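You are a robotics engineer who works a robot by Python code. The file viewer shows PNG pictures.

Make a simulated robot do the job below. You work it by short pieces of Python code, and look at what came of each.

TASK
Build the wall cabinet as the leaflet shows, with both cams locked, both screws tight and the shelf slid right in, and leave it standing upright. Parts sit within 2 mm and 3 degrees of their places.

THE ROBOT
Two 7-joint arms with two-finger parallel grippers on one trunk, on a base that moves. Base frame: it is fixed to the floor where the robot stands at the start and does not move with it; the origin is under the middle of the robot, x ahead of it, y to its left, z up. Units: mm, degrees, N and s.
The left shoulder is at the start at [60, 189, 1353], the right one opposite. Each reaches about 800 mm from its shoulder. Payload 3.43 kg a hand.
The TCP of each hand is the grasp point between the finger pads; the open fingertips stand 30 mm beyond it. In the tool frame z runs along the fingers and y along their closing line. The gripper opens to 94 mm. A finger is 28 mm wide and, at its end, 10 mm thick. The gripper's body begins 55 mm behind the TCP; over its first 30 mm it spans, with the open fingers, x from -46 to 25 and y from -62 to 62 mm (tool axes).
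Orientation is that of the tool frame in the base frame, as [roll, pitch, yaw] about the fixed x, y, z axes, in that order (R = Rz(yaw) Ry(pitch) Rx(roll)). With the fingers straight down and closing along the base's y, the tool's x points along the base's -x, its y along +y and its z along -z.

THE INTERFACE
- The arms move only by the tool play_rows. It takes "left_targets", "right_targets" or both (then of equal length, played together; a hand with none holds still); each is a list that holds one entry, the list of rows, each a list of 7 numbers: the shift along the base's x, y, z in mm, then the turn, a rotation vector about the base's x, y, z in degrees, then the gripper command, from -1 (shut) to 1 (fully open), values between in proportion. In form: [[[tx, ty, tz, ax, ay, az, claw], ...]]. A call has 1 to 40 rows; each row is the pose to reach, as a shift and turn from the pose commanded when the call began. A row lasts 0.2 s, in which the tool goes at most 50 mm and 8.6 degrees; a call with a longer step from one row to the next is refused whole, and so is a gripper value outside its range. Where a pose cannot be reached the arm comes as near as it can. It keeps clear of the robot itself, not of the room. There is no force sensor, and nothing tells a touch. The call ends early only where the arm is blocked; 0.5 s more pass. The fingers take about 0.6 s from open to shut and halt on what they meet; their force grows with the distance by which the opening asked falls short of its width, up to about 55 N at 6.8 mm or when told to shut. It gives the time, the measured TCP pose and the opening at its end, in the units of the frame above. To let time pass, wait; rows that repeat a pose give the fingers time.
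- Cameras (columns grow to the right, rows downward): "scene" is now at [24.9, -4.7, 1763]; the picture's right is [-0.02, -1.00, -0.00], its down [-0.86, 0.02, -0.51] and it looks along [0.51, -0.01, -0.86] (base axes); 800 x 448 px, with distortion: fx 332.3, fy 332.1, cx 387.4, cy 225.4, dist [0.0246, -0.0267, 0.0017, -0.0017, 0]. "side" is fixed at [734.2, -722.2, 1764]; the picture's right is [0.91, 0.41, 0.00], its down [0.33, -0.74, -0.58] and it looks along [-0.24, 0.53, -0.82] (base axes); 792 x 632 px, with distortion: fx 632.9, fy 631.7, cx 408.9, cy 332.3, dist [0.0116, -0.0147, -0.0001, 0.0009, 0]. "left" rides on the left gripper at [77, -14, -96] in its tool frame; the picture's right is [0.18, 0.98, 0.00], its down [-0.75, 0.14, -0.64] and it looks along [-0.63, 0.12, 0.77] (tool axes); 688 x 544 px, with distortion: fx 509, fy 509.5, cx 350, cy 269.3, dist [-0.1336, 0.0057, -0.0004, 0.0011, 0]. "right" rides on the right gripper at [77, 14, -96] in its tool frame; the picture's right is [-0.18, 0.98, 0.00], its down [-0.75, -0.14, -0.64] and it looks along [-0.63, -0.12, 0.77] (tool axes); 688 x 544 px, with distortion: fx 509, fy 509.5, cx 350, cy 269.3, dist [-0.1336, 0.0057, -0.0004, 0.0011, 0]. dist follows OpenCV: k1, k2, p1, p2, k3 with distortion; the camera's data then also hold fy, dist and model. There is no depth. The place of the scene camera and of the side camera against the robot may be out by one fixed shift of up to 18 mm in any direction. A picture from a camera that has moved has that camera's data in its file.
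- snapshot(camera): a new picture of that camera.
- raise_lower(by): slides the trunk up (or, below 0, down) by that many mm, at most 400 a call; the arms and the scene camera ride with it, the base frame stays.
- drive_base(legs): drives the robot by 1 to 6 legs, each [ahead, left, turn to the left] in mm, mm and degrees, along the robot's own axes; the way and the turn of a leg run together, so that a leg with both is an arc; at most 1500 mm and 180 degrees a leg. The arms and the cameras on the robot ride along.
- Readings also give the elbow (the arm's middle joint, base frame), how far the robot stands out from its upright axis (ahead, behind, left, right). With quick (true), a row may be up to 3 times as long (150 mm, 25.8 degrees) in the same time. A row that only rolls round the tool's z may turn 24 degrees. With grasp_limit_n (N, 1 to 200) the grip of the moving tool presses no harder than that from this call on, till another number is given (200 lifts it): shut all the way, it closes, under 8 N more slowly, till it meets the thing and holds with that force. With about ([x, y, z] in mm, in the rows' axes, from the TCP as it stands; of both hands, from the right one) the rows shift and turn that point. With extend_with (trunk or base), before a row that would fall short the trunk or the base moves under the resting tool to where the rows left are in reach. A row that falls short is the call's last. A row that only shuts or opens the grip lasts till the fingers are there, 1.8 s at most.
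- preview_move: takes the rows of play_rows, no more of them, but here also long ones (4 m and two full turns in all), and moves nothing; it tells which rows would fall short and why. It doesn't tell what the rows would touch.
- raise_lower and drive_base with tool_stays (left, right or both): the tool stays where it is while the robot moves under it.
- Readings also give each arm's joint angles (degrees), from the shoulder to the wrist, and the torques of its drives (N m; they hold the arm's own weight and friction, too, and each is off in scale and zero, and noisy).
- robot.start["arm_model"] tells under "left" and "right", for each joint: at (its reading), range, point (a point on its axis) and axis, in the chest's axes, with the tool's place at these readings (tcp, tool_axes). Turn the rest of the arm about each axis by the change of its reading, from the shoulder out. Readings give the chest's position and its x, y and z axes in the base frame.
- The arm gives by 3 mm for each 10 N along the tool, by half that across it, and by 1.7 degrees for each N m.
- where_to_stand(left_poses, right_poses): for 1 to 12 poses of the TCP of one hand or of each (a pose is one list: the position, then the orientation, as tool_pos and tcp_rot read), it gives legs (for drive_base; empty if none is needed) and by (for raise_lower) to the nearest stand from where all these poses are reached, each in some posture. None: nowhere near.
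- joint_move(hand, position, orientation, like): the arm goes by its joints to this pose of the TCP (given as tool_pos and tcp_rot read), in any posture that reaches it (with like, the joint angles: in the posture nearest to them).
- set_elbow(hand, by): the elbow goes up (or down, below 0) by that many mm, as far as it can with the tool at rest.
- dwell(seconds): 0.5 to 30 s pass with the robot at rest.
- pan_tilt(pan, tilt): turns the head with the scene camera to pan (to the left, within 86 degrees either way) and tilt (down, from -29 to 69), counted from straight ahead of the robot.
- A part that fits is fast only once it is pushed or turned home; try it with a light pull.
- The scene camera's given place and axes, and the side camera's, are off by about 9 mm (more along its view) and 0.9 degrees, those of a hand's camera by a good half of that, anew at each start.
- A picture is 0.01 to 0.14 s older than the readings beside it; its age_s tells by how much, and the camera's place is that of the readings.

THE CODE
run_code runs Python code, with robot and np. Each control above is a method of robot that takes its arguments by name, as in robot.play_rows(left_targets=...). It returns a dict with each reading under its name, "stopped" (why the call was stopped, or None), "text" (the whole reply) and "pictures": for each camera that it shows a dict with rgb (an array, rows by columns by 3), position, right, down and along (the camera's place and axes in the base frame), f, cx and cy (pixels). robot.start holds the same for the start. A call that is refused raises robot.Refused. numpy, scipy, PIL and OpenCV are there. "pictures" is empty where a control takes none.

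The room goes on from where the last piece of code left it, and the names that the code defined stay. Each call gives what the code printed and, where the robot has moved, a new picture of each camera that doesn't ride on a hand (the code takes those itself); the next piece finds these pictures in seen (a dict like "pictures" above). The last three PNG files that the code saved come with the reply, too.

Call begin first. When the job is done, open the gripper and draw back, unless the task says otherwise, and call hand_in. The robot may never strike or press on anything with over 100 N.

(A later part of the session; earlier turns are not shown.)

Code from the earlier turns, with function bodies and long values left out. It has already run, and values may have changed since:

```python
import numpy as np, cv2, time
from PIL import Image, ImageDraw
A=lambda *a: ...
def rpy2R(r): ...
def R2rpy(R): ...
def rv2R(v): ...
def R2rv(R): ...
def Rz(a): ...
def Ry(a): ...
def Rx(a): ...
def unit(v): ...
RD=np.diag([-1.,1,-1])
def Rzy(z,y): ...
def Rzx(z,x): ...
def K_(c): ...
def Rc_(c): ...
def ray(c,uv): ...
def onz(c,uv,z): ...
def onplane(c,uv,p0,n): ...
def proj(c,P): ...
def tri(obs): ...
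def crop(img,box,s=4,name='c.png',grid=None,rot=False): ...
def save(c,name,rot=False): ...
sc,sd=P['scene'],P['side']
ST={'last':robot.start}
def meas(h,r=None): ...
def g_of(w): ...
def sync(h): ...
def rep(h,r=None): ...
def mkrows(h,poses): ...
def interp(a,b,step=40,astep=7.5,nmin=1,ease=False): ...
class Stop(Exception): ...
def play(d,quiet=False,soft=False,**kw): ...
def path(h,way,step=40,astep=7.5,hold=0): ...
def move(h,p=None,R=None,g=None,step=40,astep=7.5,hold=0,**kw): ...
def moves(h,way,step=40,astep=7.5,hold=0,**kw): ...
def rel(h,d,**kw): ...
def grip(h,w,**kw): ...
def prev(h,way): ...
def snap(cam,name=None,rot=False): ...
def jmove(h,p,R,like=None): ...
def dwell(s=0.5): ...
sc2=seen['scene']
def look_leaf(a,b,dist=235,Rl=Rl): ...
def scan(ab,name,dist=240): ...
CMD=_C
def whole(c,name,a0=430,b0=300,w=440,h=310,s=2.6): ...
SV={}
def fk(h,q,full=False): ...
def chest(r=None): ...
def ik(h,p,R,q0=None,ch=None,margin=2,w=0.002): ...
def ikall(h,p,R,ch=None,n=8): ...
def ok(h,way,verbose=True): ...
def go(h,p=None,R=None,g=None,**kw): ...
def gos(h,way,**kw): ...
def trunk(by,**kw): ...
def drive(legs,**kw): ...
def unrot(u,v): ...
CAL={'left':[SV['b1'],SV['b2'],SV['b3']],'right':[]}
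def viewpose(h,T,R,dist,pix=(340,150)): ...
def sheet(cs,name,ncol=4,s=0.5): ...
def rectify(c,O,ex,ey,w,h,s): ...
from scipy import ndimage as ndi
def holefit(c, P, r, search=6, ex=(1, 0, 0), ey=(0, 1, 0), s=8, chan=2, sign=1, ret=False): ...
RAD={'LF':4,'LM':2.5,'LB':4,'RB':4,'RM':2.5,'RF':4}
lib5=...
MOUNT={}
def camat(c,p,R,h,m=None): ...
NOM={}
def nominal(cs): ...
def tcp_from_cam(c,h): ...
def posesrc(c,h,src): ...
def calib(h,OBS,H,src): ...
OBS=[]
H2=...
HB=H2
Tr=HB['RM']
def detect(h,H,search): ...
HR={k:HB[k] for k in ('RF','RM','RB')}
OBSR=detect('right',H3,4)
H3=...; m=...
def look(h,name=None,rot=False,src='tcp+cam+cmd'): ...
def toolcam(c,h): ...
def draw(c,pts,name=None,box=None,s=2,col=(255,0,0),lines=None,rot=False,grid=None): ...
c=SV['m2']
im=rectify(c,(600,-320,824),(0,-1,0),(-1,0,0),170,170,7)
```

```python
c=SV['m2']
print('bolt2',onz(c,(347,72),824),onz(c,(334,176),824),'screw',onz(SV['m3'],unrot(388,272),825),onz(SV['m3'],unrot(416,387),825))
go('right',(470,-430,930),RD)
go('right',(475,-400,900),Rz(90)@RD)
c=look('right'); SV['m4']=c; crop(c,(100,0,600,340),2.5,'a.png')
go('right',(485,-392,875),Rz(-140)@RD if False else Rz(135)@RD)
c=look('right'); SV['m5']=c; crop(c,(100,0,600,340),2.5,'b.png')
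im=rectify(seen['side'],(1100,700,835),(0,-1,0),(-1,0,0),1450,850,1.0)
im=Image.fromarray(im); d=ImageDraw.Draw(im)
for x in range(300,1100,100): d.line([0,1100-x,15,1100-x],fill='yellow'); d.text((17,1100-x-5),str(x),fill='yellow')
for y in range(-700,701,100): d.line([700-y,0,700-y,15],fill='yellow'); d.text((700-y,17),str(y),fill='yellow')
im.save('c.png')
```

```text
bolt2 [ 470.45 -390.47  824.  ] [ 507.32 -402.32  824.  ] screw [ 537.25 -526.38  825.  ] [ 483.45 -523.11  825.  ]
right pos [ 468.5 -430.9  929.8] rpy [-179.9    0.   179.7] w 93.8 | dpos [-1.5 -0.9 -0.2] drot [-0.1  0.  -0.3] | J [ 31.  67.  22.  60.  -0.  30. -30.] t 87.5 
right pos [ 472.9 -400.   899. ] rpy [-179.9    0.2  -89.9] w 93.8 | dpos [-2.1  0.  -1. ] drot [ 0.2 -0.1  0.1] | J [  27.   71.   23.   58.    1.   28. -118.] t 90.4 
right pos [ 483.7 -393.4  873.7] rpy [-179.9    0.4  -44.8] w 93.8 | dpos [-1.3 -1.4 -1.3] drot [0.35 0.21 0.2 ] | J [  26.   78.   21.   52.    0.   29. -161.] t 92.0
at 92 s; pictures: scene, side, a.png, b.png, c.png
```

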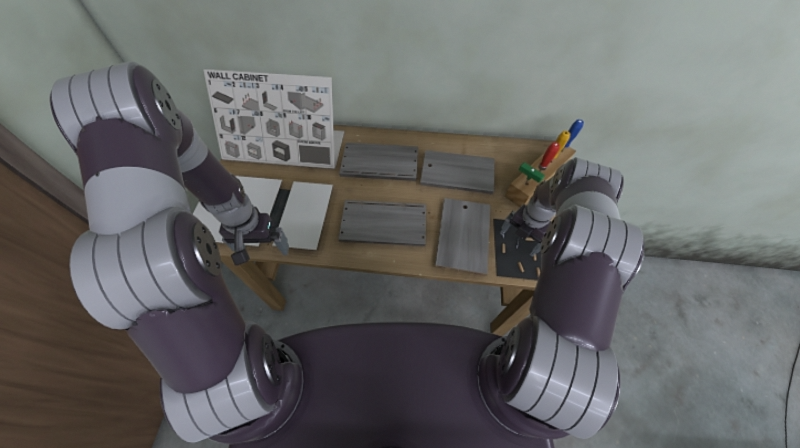

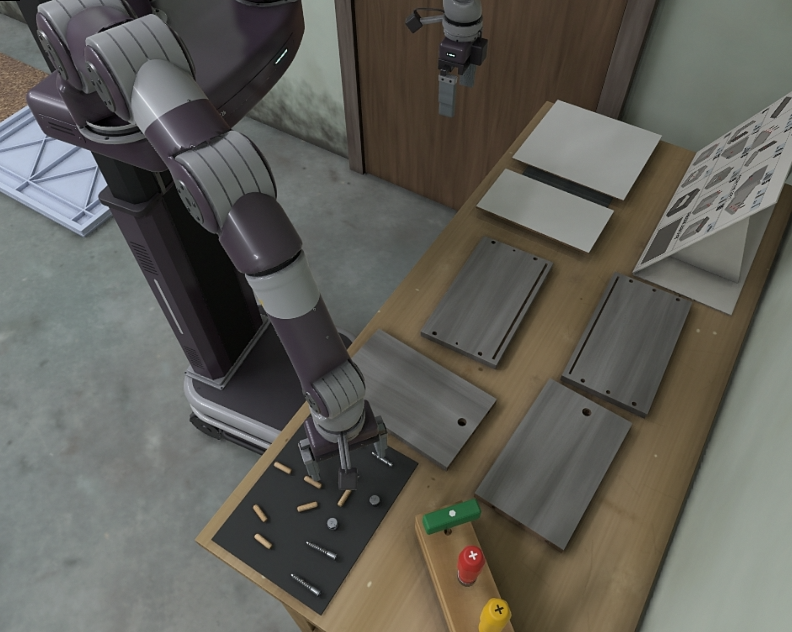

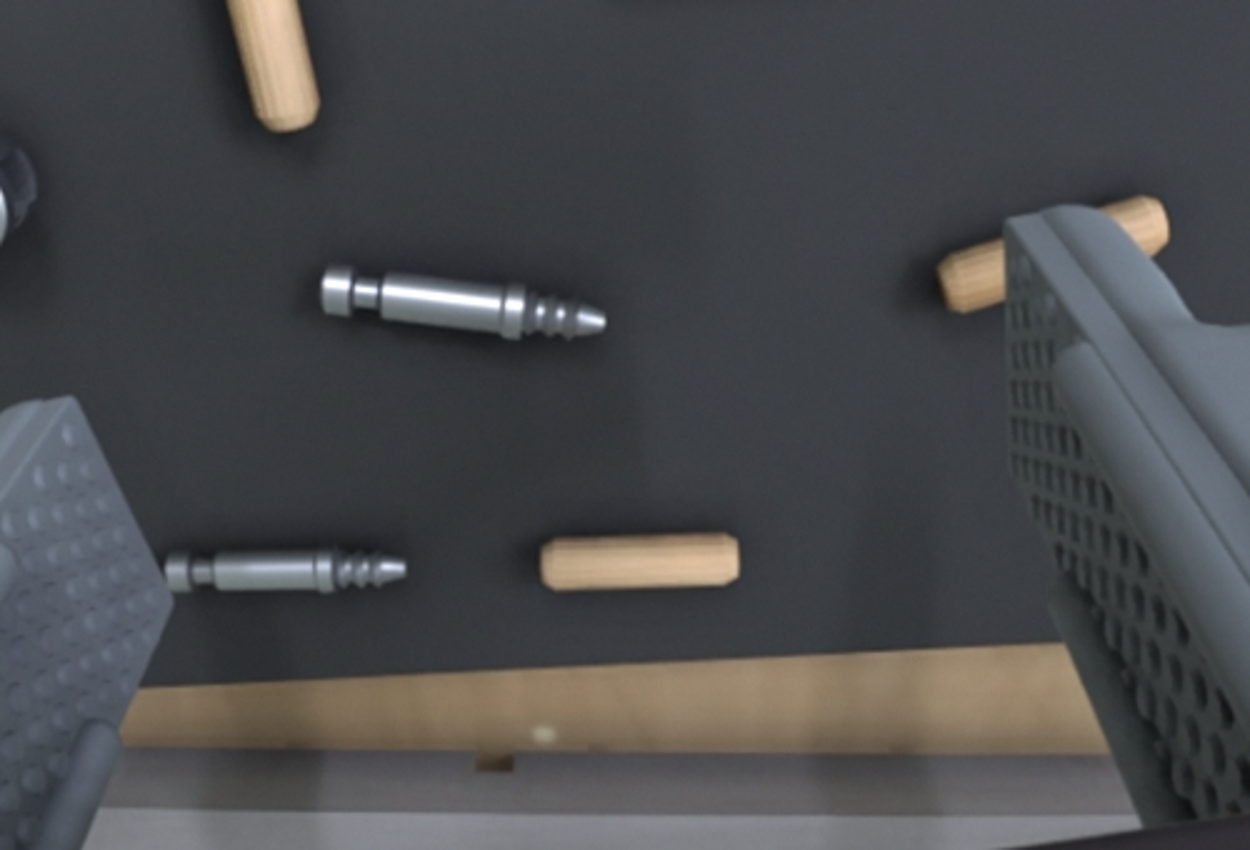

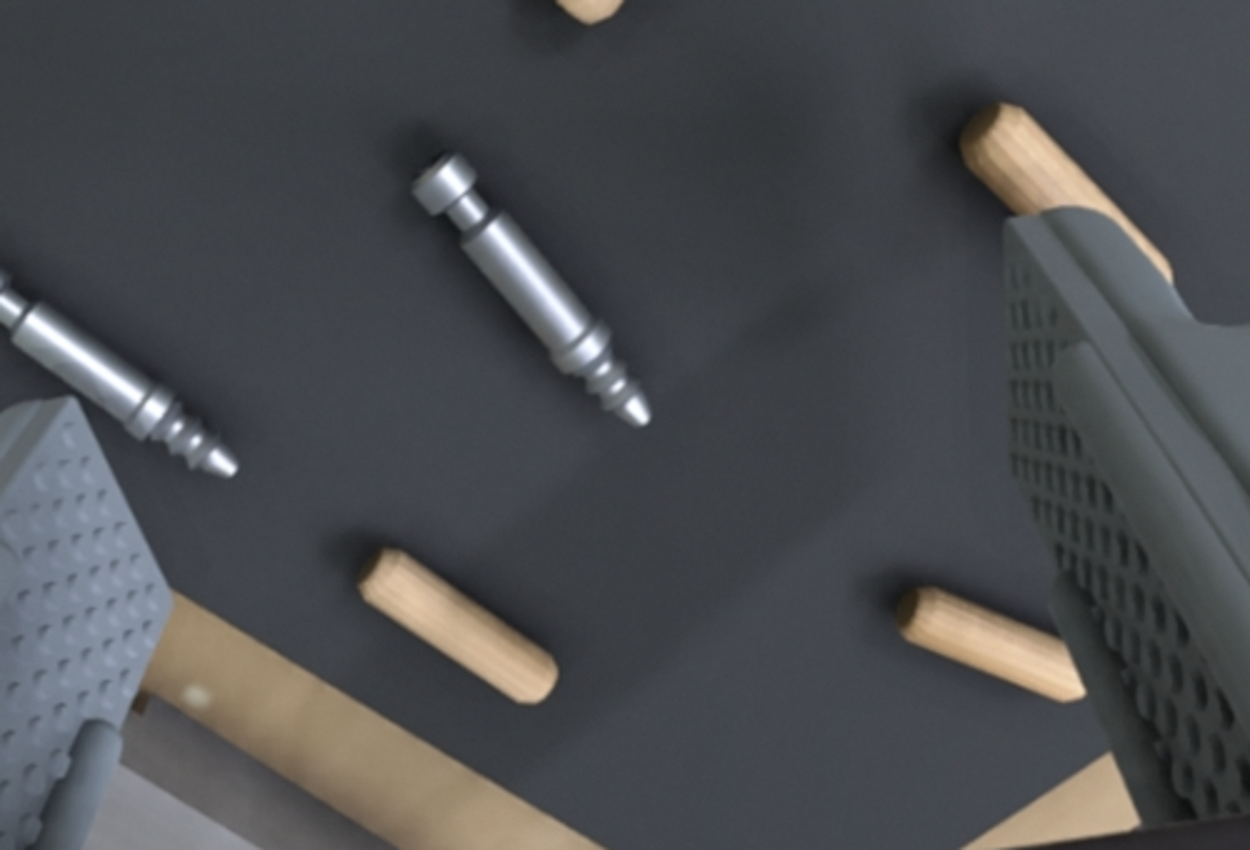

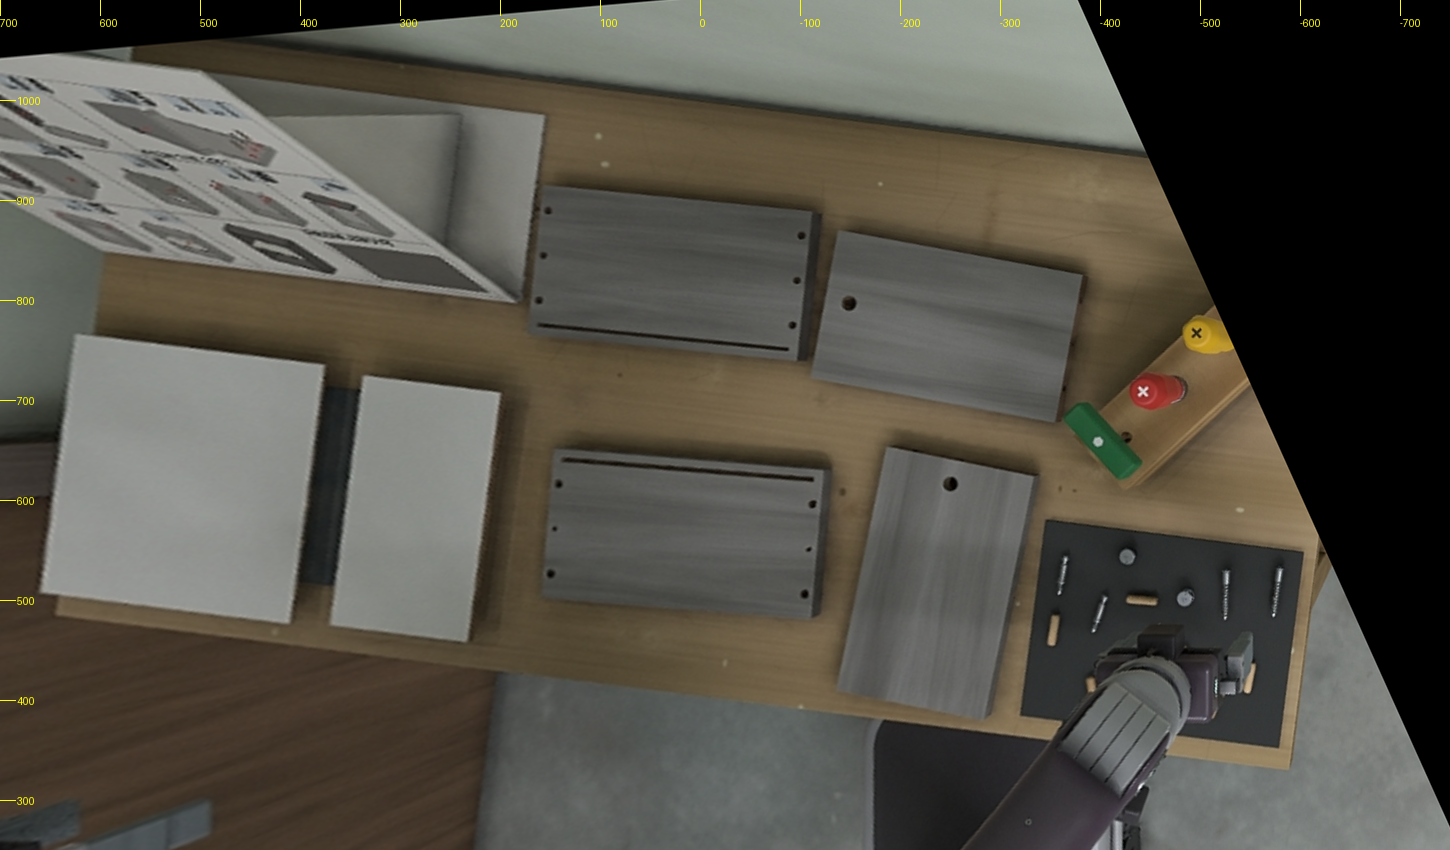

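```python
go('right',(470,-400,930),Rz(90)@RD)
go('right',(400,-300,930),Rz(0)@RD)
go('right',(350,-205,900),Rz(-7)@RD)
c=look('right','a.png',True); SV['s1']=c
go('right',(350,-330,1020),Rz(0)@RD)
drive([[120,-100,-7]])
rep('left');rep('right')
```

```text
right pos [ 468.3 -399.7  930.1] rpy [179.8   0.1 -90.3] w 93.8 | dpos [-1.7  0.3  0.1] drot [ 0.1  0.2 -0.3] | J [  27.   64.   25.   63.    0.   28. -117.] t 93.9 
right pos [ 397.7 -299.6  930.2] rpy [179.7  -0.1 179.6] w 93.8 | dpos [-2.3  0.4  0.2] drot [ 0.3  0.1 -0.4] | J [ 18.  51.  36.  85.   1.   8. -19.] t 96.9 
right pos [ 348.3 -204.6  901.5] rpy [-179.9   -0.2  173.1] w 93.8 | dpos [-1.7  0.4  1.5] drot [-0.08  0.21  0.1 ] | J [ 3. 46. 52. 84.  2. -3.  2.] t 97.9 
right pos [ 346.3 -331.  1020.6] rpy [179.8   0.3 179.7] w 93.8 | dpos [-3.7 -1.   0.6] drot [ 0.2 -0.3 -0.3] | J [ 26.  28.  43.  99.   2.  10. -28.] t 99.3 
base [114.8, -107.5, -6.8] chest [114.2, -108.4, 1326.3] None []
left pos [ 525.7  145.9 1051.3] rpy [179.8   0.1 173. ] w 94.0 | dpos [0. 0. 0.] drot [0. 0. 0.] | J [ 20.  32.  28. 107.  -0.  13. -20.] t 101.3 
right pos [ 416.9 -477.5 1020.2] rpy [-180.     0.1  172.7] w 93.8 | dpos [0. 0. 0.] drot [0. 0. 0.] | J [ 26.  28.  43.  99.   1.  10. -27.] t 101.3
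at 101 s; pictures: scene, side, a.png
```

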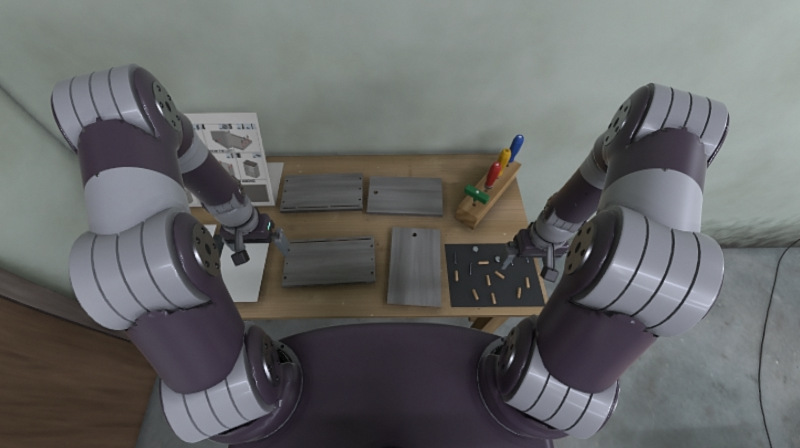

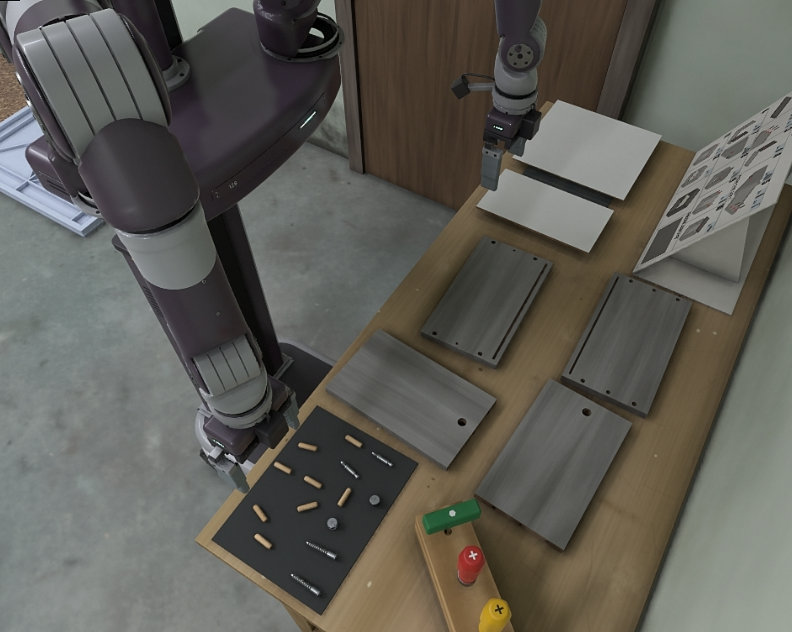

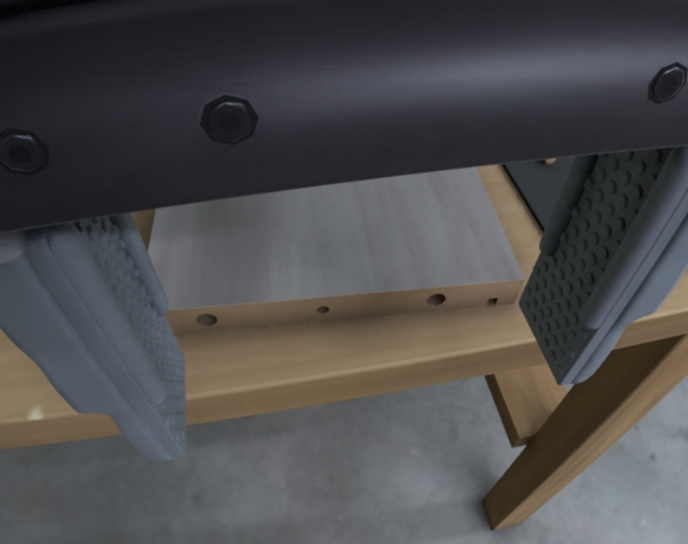

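```python
RT=Rz(-7)@RD
go('left',viewpose('left',HB['LM'],RT,190),RT)
c=look('left')
for k in ('LF','LM','LB'):
    f=holefit(c,(*HB[k][:2],835.8),RAD[k]); print(k,f['P'],HB[k],round(f['r'],2))
go('left',(480,60,1050),RT)
# candidate hand-over geometries
def tf(x,y,z): return Rz(-7)@A(x,y,0)+A(114.5,-108,z)
for nm,Rr,Rl_ in [('R vertical, L horizontal -y',Rz(-7)@Rzx((0,0,-1),(0,-1,0)),Rz(-7)@Rzx((0,-1,0),(0,0,1))),
                  ('45/45',Rz(-7)@Rzy((0,1,-1),(1,0,0)),Rz(-7)@Rzy((0,-1,-1),(1,0,0))),
                  ('R horizontal, L vertical',Rz(-7)@Rzx((0,1,0),(0,0,1)),Rz(-7)@Rzx((0,0,-1),(-1,0,0)))]:
    for P in (tf(400,0,980),tf(350,0,950),tf(450,50,950)):
        print(nm,P,'R',ikall('right',P-Rr[:,2]*30,Rr)[:2],'L',ikall('left',P-Rl_[:,2]*30,Rl_)[:2])
```

```text
left pos [569.9 144.1 906.4] rpy [-179.9    0.1  173.1] w 94.0 | dpos [ 1.13 -1.   -2.61] drot [-0.11 -0.09  0.1 ] | J [ 18.  61.  27.  82.   1.  10. -19.] t 103.2 
LF [532.27 147.66 835.8 ] [531.44 146.75 834.11] 2.69
LM [575.26 143.76 835.8 ] [576.08 142.74 835.32] 2.47
LB [620.33 139.76 835.8 ] [621.03 138.71 835.69] 4.14
left pos [ 481.2   57.2 1047.7] rpy [-179.9    0.1  173. ] w 94.0 | dpos [ 1.2 -2.8 -2.3] drot [-0.11 -0.09 -0.  ] | J [  4.  27.  33. 115.   0.   5.  -5.] t 104.7 
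R vertical, L horizontal -y [ 511.52 -156.75  980.  ] R [(0.0, array([-29.,  40.,  35.,  85.,   0.,  20., -61.])), (0.0, array([-29.,  46.,  23.,  94.,   0.,  18., -61.]))] L [(0.0, array([   7.,   78.,   48.,   44.,  -97.,  -91., -170.])), (0.0, array([   7.,   76.,   53.,   39.,  -97.,  -91., -168.]))]
R vertical, L horizontal -y [ 461.89 -150.65  950.  ] R [(0.0, array([-33.,  39.,  41.,  89.,   0.,  11., -58.])), (0.0, array([-33.,  51.,  19., 105.,   0.,   6., -58.]))] L [(0.0, array([   9.,   77.,   69.,   23.,  -99.,  -91., -170.])), (0.0, array([   9.,   77.,   69.,   23.,  -99.,  -91., -170.]))]
R vertical, L horizontal -y [ 567.24 -113.21  950.  ] R [(0.0, array([-31.,  56.,  26.,  68.,   0.,  30., -59.])), (0.0, array([-31.,  60.,  18.,  74.,   0.,  28., -59.]))] L [(0.0, array([  14.,  105.,    4.,   53., -103.,  -94., -163.])), (0.0, array([  14.,   97.,   30.,   29., -102.,  -95., -157.]))]
45/45 [ 511.52 -156.75  980.  ] R [(0.0, array([-3., 44., 45., 82., 85., 45., 12.])), (0.0, array([-3., 48., 37., 89., 87., 45.,  9.]))] L [(0.0, array([ -4.,  57.,  21., 100., -89., -45.,   4.])), (0.0, array([ -4.,  57.,  21., 100., -89., -45.,   4.]))]
45/45 [ 461.89 -150.65  950.  ] R [(0.0, array([-4., 42., 56., 82., 94., 45., -0.])), (0.0, array([ -4.,  67.,  12., 112., -76., -47., 165.]))] L [(0.0, array([ -5.,  57.,  29., 101., -78., -46., -10.])), (0.0, array([ -5.,  58.,  27., 102., -77., -46., -11.]))]
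45/45 [ 567.24 -113.21  950.  ] R [(0.0, array([-10.,  58.,  36.,  71.,  84.,  44.,  23.])), (0.0, array([-10.,  64.,  23.,  80.,  87.,  44.,  19.]))] L [(0.0, array([   4.,   67.,   15.,   87., -104.,  -47.,   15.])), (0.0, array([   4.,   66.,   17.,   86., -104.,  -47.,   15.]))]
R horizontal, L vertical [ 511.52 -156.75  980.  ] R [(0.0, array([   8.,   78.,   48.,   44.,  -98.,  -91., -170.])), (0.0, array([   8.,   76.,   53.,   38.,  -98.,  -92., -168.]))] L [(0.0, array([-29.,  46.,  24.,  92.,  -0.,  18.,  29.])), (0.0, array([-29.,  57.,   2., 106.,  -0.,  15.,  29.]))]
R horizontal, L vertical [ 461.89 -150.65  950.  ] R [(0.0, array([   9.,   78.,   69.,   23.,  -99.,  -92., -170.])), (0.0, array([   9.,   78.,   69.,   23.,  -99.,  -92., -170.]))] L [(0.0, array([-33.,  45.,  30.,  97.,  -0.,   8.,  33.])), (0.0, array([-33.,  49.,  23., 101.,  -0.,   7.,  33.]))]
R horizontal, L vertical [ 567.24 -113.21  950.  ] R [(0.0, array([  -0.,  103.,    7.,   55.,  -90.,  -90., -166.])), (0.0, array([  -0.,   95.,   34.,   30.,  -90.,  -90., -159.]))] L [(0.0, array([-20.,  54.,  22.,  84.,  -0.,  20.,  20.])), (0.0, array([-20.,  59.,  11.,  91.,  -0.,  19.,  20.]))]
at 105 s; pictures: scene, side
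```

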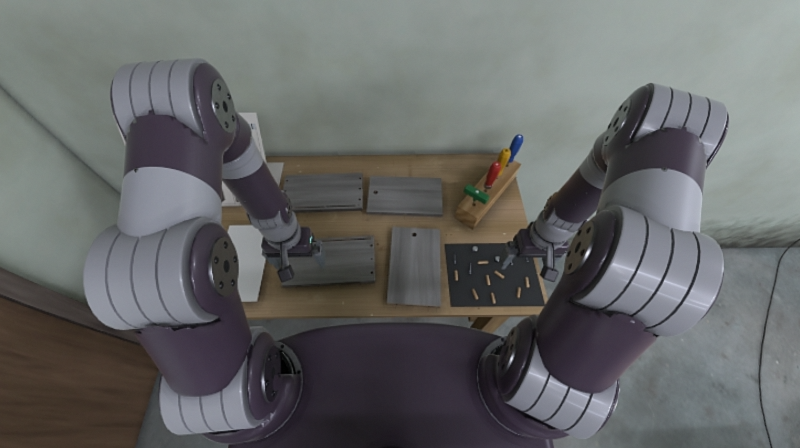

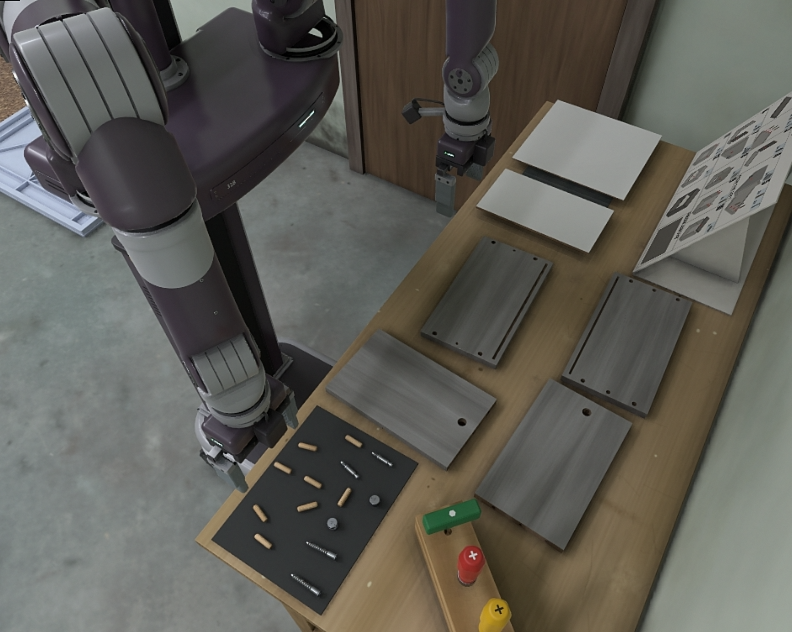

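```python
TH=-7.0
def W(*v): return Rz(TH)@A(*v)
def Tb(p): return Rz(-TH)@A(p)
def WR(z,x=None,y=None): return Rz(TH)@(Rzx(z,x) if x is not None else Rzy(z,y))
def topview(c,z,x1,y1,w,h,s,name,tick=20,pts=None):
    im=Image.fromarray(rectify(c,W(x1,y1,z),W(0,-1,0),W(-1,0,0),w,h,s)); d=ImageDraw.Draw(im)
    for x in range(int(x1-h)//tick*tick+tick,int(x1),tick): d.line([0,(x1-x)*s,10,(x1-x)*s],fill='yellow'); d.text((12,(x1-x)*s-5),str(x),fill='yellow')
    for y in range(int(y1-w)//tick*tick+tick,int(y1),tick): d.line([(y1-y)*s,0,(y1-y)*s,10],fill='yellow'); d.text(((y1-y)*s-8,12),str(y),fill='yellow')
    for P in pts or []:
        q=Tb(P); X,Y=(y1-q[1])*s,(x1-q[0])*s; d.line([X-5,Y,X+5,Y],fill='red'); d.line([X,Y-5,X,Y+5],fill='red')
    if name: im.save(name)
    return im
def dowels(c,z,x1=640,y1=-270,w=270,h=220,s=5):
    im=rectify(c,W(x1,y1,z),W(0,-1,0),W(-1,0,0),w,h,s).astype(float)
    m=((im[...,0]-im[...,2])>18)&(im[...,0]>95)
    m=ndi.binary_opening(m,iterations=2); L,n=ndi.label(m); out=[]
    for i in range(1,n+1):
        yy,xx=np.nonzero(L==i); a=len(yy)/s/s
        if not 170<a<380: continue
        p=np.c_[x1-yy/s,y1-xx/s]; mu=p.mean(0); ev,V=np.linalg.eigh(np.cov(p.T)); d=V[:,1]*(1 if V[0,1]<0 else -1)
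        t=(p-mu)@d; out.append(dict(c=mu,d=d,L=t.max()-t.min(),a=a,ang=np.degrees(np.arctan2(-d[1],-d[0]))))
    return out
go('right',W(480,-390,1000),RT)
c=look('right'); SV['m6']=c
topview(c,826,640,-260,290,230,4,'a.png')
for d in dowels(c,826): print(d)
```

```text
right pos [ 430.4 -444.9  999.6] rpy [179.9   0.  173.2] w 93.8 | dpos [ 1.51  0.69 -0.4 ] drot [ 0.1  -0.01  0.2 ] | J [ 20.  31.  44.  98.   0.   7. -21.] t 105.4 
{'c': array([ 551.66, -376.21]), 'd': array([-0.05,  1.  ]), 'L': np.float64(31.030973015240797), 'a': 271.84000000000003, 'ang': np.float64(-87.05091526529223)}
{'c': array([ 510.32, -291.14]), 'd': array([-1.  ,  0.02]), 'L': np.float64(30.780857941251554), 'a': 249.24, 'ang': np.float64(-0.885869192199213)}
{'c': array([ 511.97, -418.03]), 'd': array([-0.67, -0.74]), 'L': np.float64(31.038958579485353), 'a': 262.8, 'ang': np.float64(47.902170227639594)}
{'c': array([ 495.77, -381.95]), 'd': array([-1.  , -0.03]), 'L': np.float64(31.8303185316882), 'a': 240.35999999999999, 'ang': np.float64(1.4510064014980122)}
{'c': array([ 487.57, -494.56]), 'd': array([-1. ,  0.1]), 'L': np.float64(32.09332658651399), 'a': 249.11999999999998, 'ang': np.float64(-5.456815902425357)}
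at 105 s; pictures: scene, side, a.png
```

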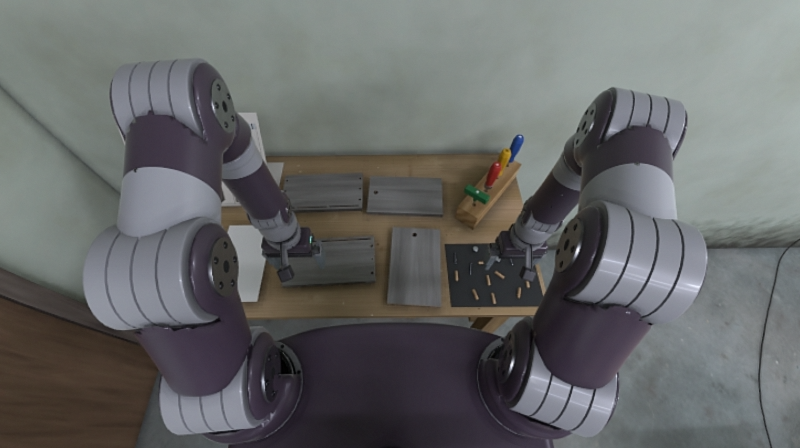

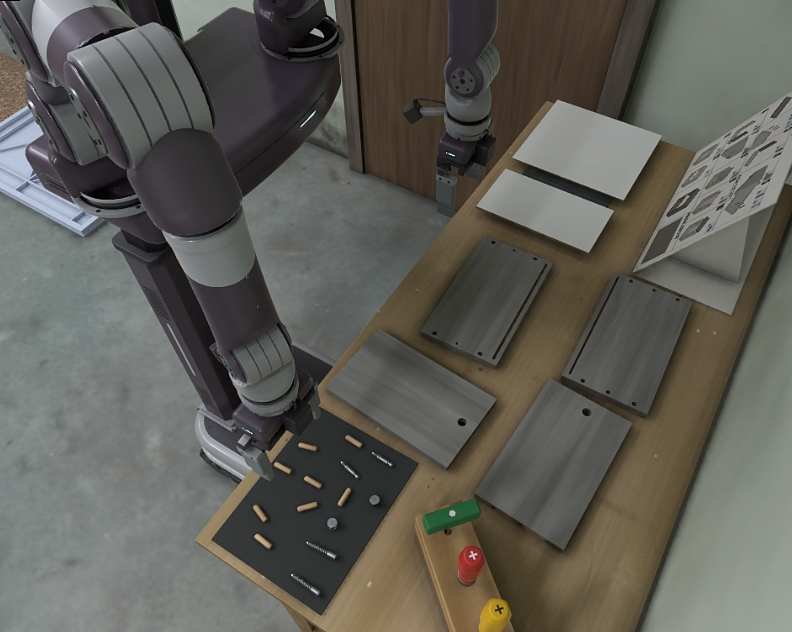

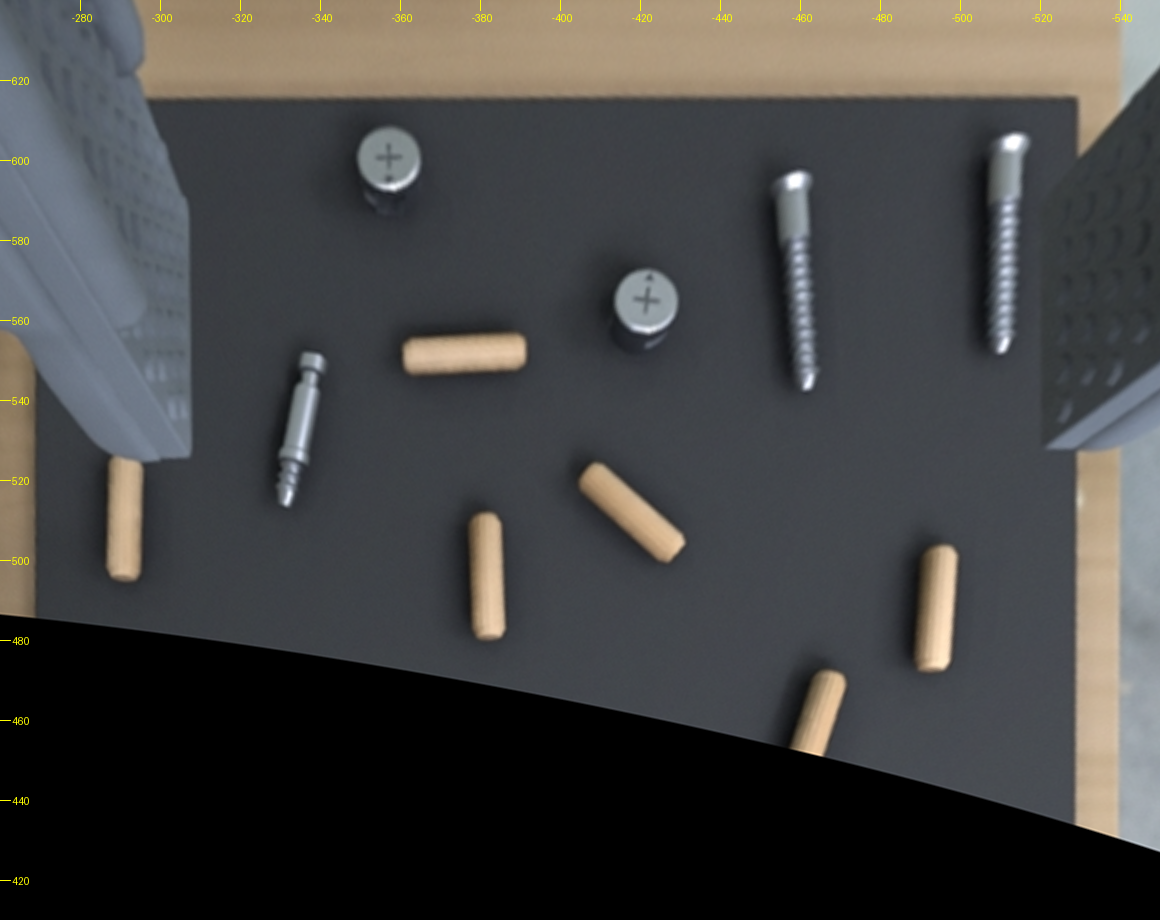

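```python
def jac(h,q):
    cp,cR=chest(); P0,R0=fk(h,q); J=np.zeros((6,7))
    for i in range(7):
        d=np.zeros(7); d[i]=0.1; P1,R1=fk(h,q+d)
        J[:3,i]=cR@(P1-P0)/1000/np.radians(.1); J[3:,i]=cR@np.radians(R2rv(R1@R0.T))/np.radians(.1)
    return J
def tq(h): return A(ST['last'][h+'_joint torques'])
def force(h,t0):
    J=jac(h,A(ST['last'][h+'_joint angles'])); dt=tq(h)-t0
    Jl=J[:3].T; return -np.linalg.solve(Jl.T@Jl+1e-3*np.eye(3),Jl.T@dt)
go('right',W(505,-455,880),RT,g=-1)
move('right',W(505,-455,860),step=10)
t0=tq('right')
for z in np.arange(858,845,-1.5):
    move('right',W(505,-455,z),quiet=True)
    p,R=meas('right'); c=snap('right'); pc,_=tcp_from_cam(c,'right')
    print(z,p-CMD['right'][0],pc-CMD['right'][0],tq('right'),force('right',t0),ST['last']['right_grip_width'])
    if p[2]-z>3.0: break
move('right',W(505,-455,880))
```

```text
right pos [ 445.  -514.8  880. ] rpy [179.9   0.1 173. ] w 0.0 | dpos [-0.79 -1.65  0.  ] drot [ 0.09 -0.11  0.  ] | J [ 29.  59.  40.  73.   1.   8. -30.] t 106.7 
right pos [ 444.9 -514.7  860. ] rpy [179.9   0.  173. ] w 0.0 | dpos [-0.89 -1.55  0.  ] drot [ 0.1  -0.01 -0.  ] | J [ 29.  64.  39.  69.   1.   8. -30.] t 107.4 
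858.0 [-0.69  0.55  0.3 ] [1.15 0.56 1.28] [ -0.59 -13.01  -7.51  -1.18   0.18  -0.01  -0.03] [-1.03 -0.24  2.72] 0.0
856.5 [ 0.41 -1.65  0.1 ] [1.14 0.09 0.06] [ -0.22 -13.08  -7.61  -1.31   0.03   0.04   0.01] [-0.57  0.71  2.72] 0.0
855.0 [ 1.11  0.55 -0.8 ] [ 1.31 -1.06  0.19] [  0.27 -13.11  -7.43  -1.32   0.11  -0.02  -0.08] [0.27 1.73 2.72] 0.0
853.5 [ 0.31 -0.75  0.1 ] [ 1.74 -0.81  0.29] [ -0.35 -13.09  -7.65  -1.56   0.16   0.03  -0.08] [-1.14  0.65  3.32] 0.0
852.0 [ 0.01 -0.35  1.1 ] [-1.21 -0.94 -0.16] [ -0.67 -11.74  -7.49  -1.59   0.08  -0.3   -0.02] [-2.65  0.68  8.35] 0.0
850.5 [ 0.01 -0.35  2.6 ] [-1.21 -0.92  1.26] [ -0.43 -11.68  -7.8   -1.95   0.23  -0.55  -0.11] [-3.19  1.84  9.86] 0.0
849.0 [ 0.01 -0.35  4.1 ] [-1.2  -0.88  2.79] [ -0.64 -10.57  -7.26  -2.2    0.1   -0.71  -0.02] [-4.3   1.98 14.27] 0.0
right pos [ 446.  -513.6  880.6] rpy [179.9   0.1 173. ] w 0.0 | dpos [ 0.21 -0.45  0.6 ] drot [ 0.09 -0.11  0.  ] | J [ 29.  59.  40.  72.   1.   8. -30.] t 111.5
at 112 s; pictures: scene, side
```

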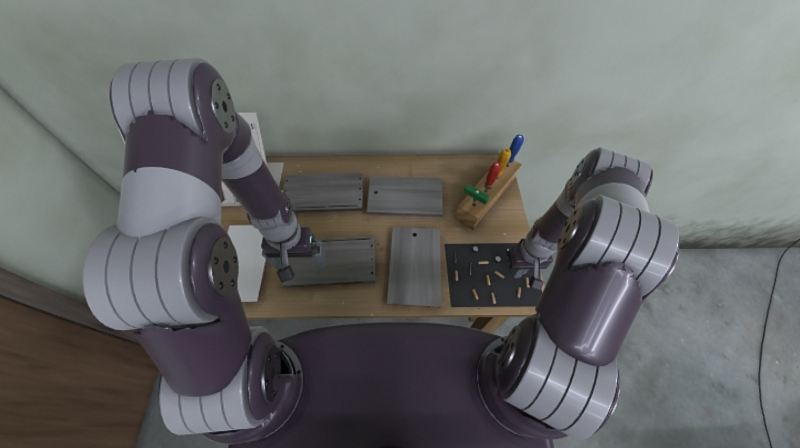

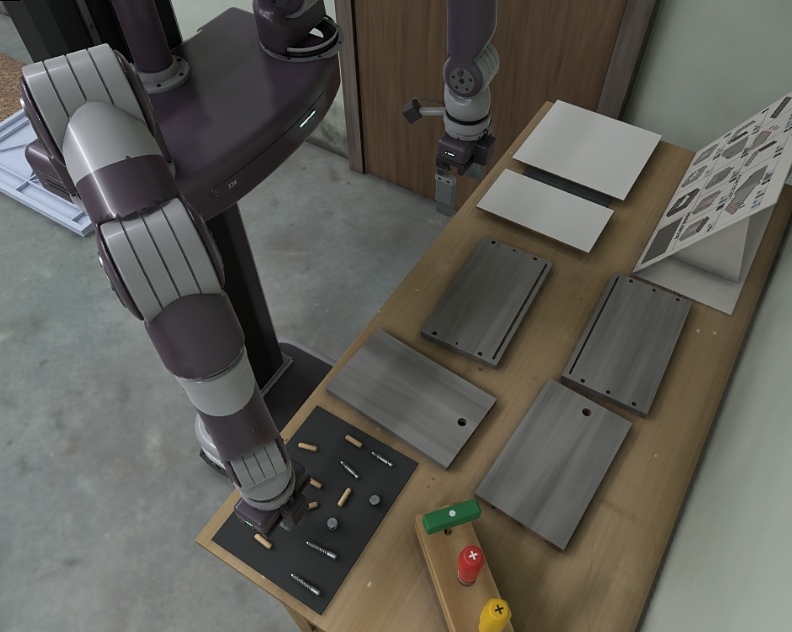

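```python
ZM=822.7
def nearest_dowel(c,xy):
    ds=dowels(c,ZM+4,xy[0]+40,xy[1]+40,80,80,8)
    return min(ds,key=lambda d:np.linalg.norm(d['c']-A(xy)))
def pick_dowel(xy,dirn,off=17):
    d=unit([dirn[0],dirn[1],0]); R=WR((0,0,-1),x=d)
    go('right',W(*(A(xy[0],xy[1],895)-d*off)),R,g=g_of(40),quiet=True)
    res=[]
    for z in (880,872):
        move('right',W(*(A(xy[0],xy[1],z)-d*off)),R,quiet=True,hold=1)
        c=look('right'); f=nearest_dowel(c,xy); res.append(f); print(f['c'],f['d'],round(f['L'],1))
    cc=np.mean([f['c'] for f in res],0); dd=np.mean([f['d']*np.sign(f['d']@d[:2]) for f in res],0)
    d=unit([*dd,0]); R=WR((0,0,-1),x=d)
    move('right',W(*(A(*cc,865)-d*off)),R,g=g_of(20),quiet=True,hold=2)
    move('right',W(*(A(*cc,ZM+30.8)-d*off)),R,step=6,hold=1)
    grip('right',0)
    move('right',W(*(A(*cc,900)-d*off)),R,step=15)
    return look('right')
c=pick_dowel((487.6,-494.6),(-1,0.1)); save(c,'a.png')
```

```text
[ 486.05 -492.41] [-1.    0.09] 31.4
[ 486.16 -492.92] [-1.    0.09] 31.6
right pos [ 439.8 -551.8  854.7] rpy [179.8   0.  167.8] w 20.0 | dpos [0.74 0.02 1.2 ] drot [ 0.2  -0.04 -0.05] | J [ 34.  67.  36.  65.   1.  12. -30.] t 115.3 
right pos [ 439.3 -551.5  853.6] rpy [-179.7   -0.2  167.8] w 5.8 | dpos [0.24 0.32 0.1 ] drot [-0.25  0.26 -0.05] | J [ 34.  67.  36.  65.  -1.  11. -28.] t 116.1 
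right pos [ 440.2 -552.4  900.2] rpy [-179.7   -0.2  167.8] w 5.8 | dpos [ 1.14 -0.58  0.2 ] drot [-0.25  0.26 -0.05] | J [ 34.  58.  38.  72.  -1.  12. -28.] t 117.5
at 118 s; pictures: scene, side, a.png
```

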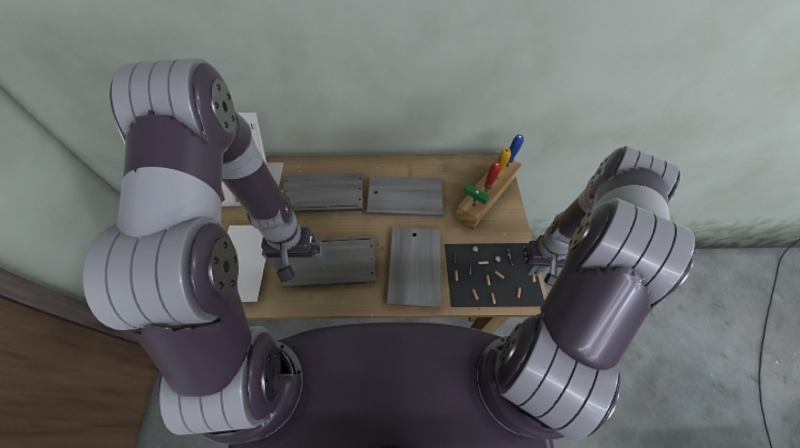

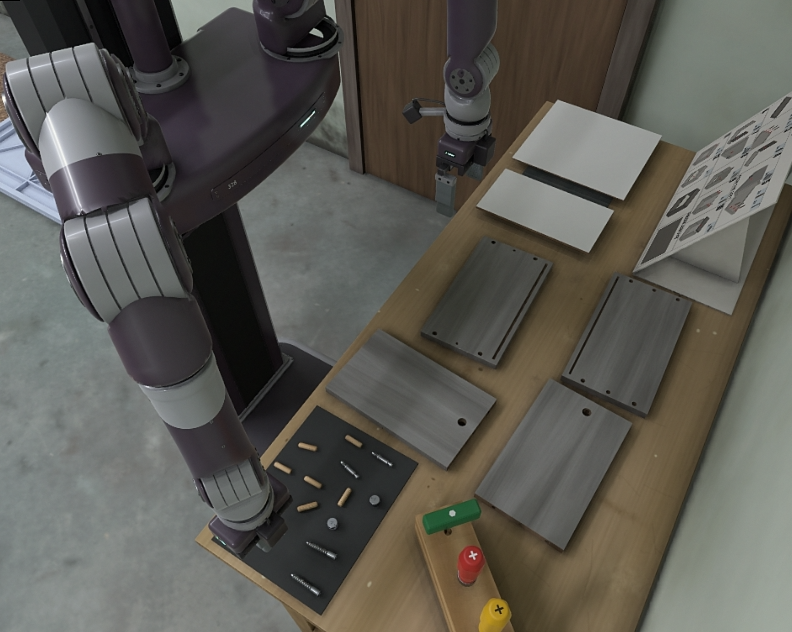

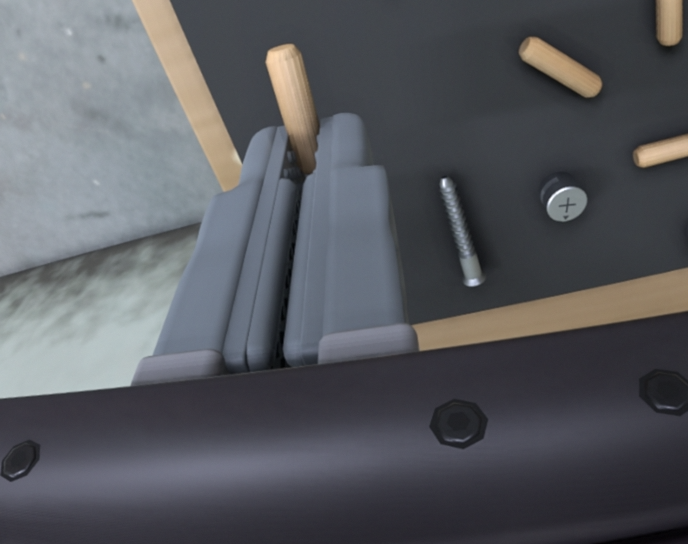

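```python
HO=W(520,-110,925)
RHR=WR((0,1,-1),x=(0,1,1)); RHL=WR((0,-1,-1),x=(-1,0,0))
pR=HO-RHR@A(17,0,26.8); pL=HO-RHL@A(0,0,32)
go('left',W(500,120,1020),RT,g=g_of(24))
gos('right',[(W(500,-330,960),WR((0,0,-1),x=(0,1,0))),(pR+A(0,0,0),RHR)])
go('left',pL-RHL[:,2]*50,RHL)
print(ok('left',[(pL,RHL)]))
cl=look('left','a.png'); cr=look('right','b.png')
```

```text
left pos [ 510.3   55.7 1017.3] rpy [179.9   0.1 173. ] w 24.5 | dpos [-0.6  -2.47 -2.7 ] drot [ 0.09 -0.11  0.  ] | J [  4.  35.  32. 107.   0.   6.  -4.] t 118.6 
right pos [ 500.2 -202.   931.2] rpy [-180.   -45.    83.1] w 5.8 | dpos [ 1.26  1.29 -0.73] drot [-0.   0.   0.1] | J [ 1. 45. 74. 47. 76. 47. 19.] t 123.1 
left pos [ 510.7 -115.2  981.4] rpy [-135.     0.   172.9] w 24.5 | dpos [ 0.92 -0.2  -1.58] drot [-0.   0.  -0.1] | J [ -1.  36.  68.  64.  78.  46. -72.] t 125.0 
True
at 125 s; pictures: scene, side, a.png, b.png
```

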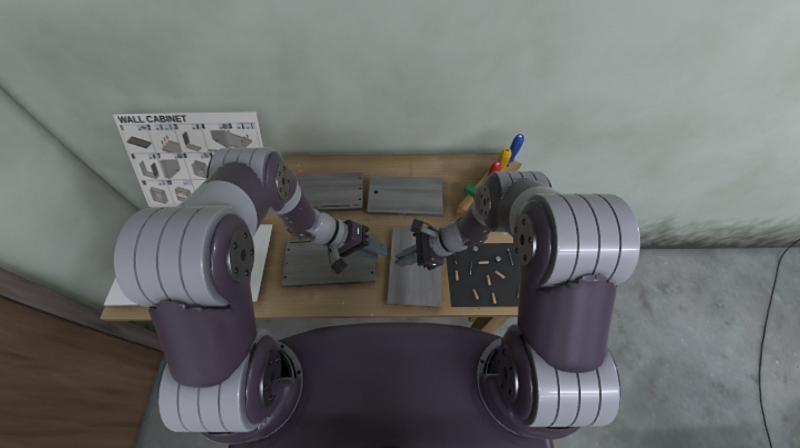

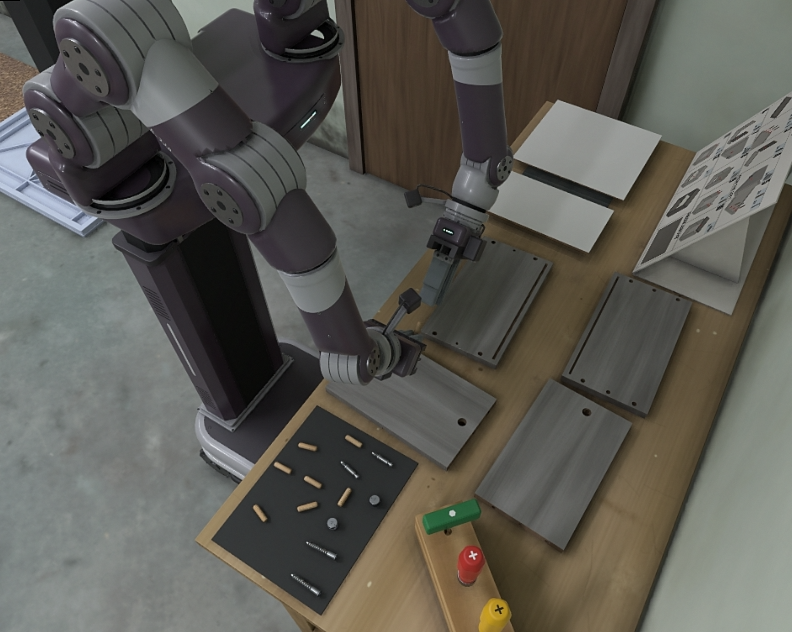

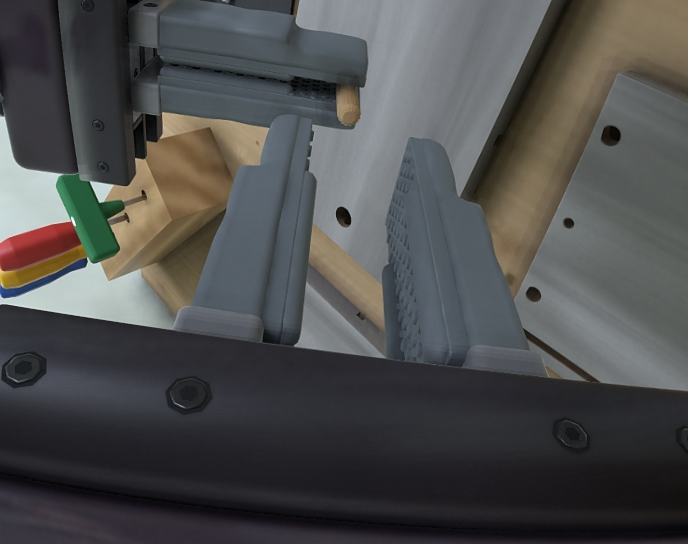

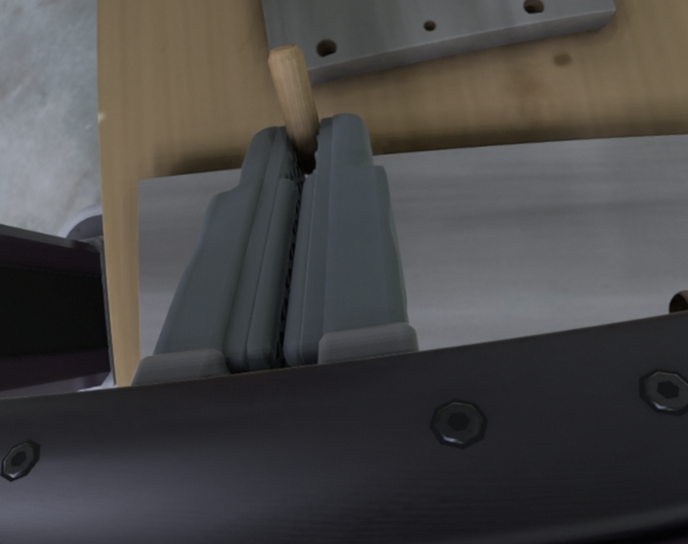

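```python
CMD['left'][0]=CMD['left'][0]+A(0.4,-1.6,-2.2); CMD['right'][0]=CMD['right'][0]+A(0.6,0,0)
move('right',pR,RHR)
move('left',pL-RHL[:,2]*18,RHL,step=15,hold=1)
def cyl_lines(c,P0,P1,r):
    P0=A(P0);P1=A(P1); n=unit(np.cross(P1-P0,P0-c['position']))*r
    return [[P0+n,P1+n,P1-n,P0-n,P0+n]]
def T(pose,v): return pose[0]+pose[1]@A(v)
def finger_lines(pose,w):
    return [[T(pose,(14,sg*w/2,10)),T(pose,(14,sg*w/2,30)),T(pose,(-14,sg*w/2,30)),T(pose,(-14,sg*w/2,10))] for sg in (1,-1)]
cl=look('left'); cr=look('right')
draw(cl,[],'a.png',(230,30,470,230),4,lines=cyl_lines(cl,T(cr['pose'],(2,0,26.8)),T(cr['pose'],(32,0,26.8)),4)+finger_lines(cl['pose'],24.5),grid=20)
draw(cr,[],'b.png',(170,0,410,200),4,lines=cyl_lines(cr,T(cr['pose'],(2,0,26.8)),T(cr['pose'],(32,0,26.8)),4)+finger_lines(cl['pose'],24.5),grid=20)
```

```text
right pos [ 500.4 -202.   931.6] rpy [180.  -45.1  83.3] w 5.8 | dpos [ 1.46  1.29 -0.33] drot [ 0.1  -0.01  0.3 ] | J [ 1. 45. 74. 47. 76. 47. 19.] t 125.4 
left pos [ 506.1 -137.6  961.8] rpy [-135.    -0.1  172.9] w 24.5 | dpos [-0.93 -0.14  1.44] drot [ 0.01  0.1  -0.1 ] | J [ -4.  40.  68.  60.  82.  45. -73.] t 126.4
at 126 s; pictures: scene, side, a.png, b.png
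```

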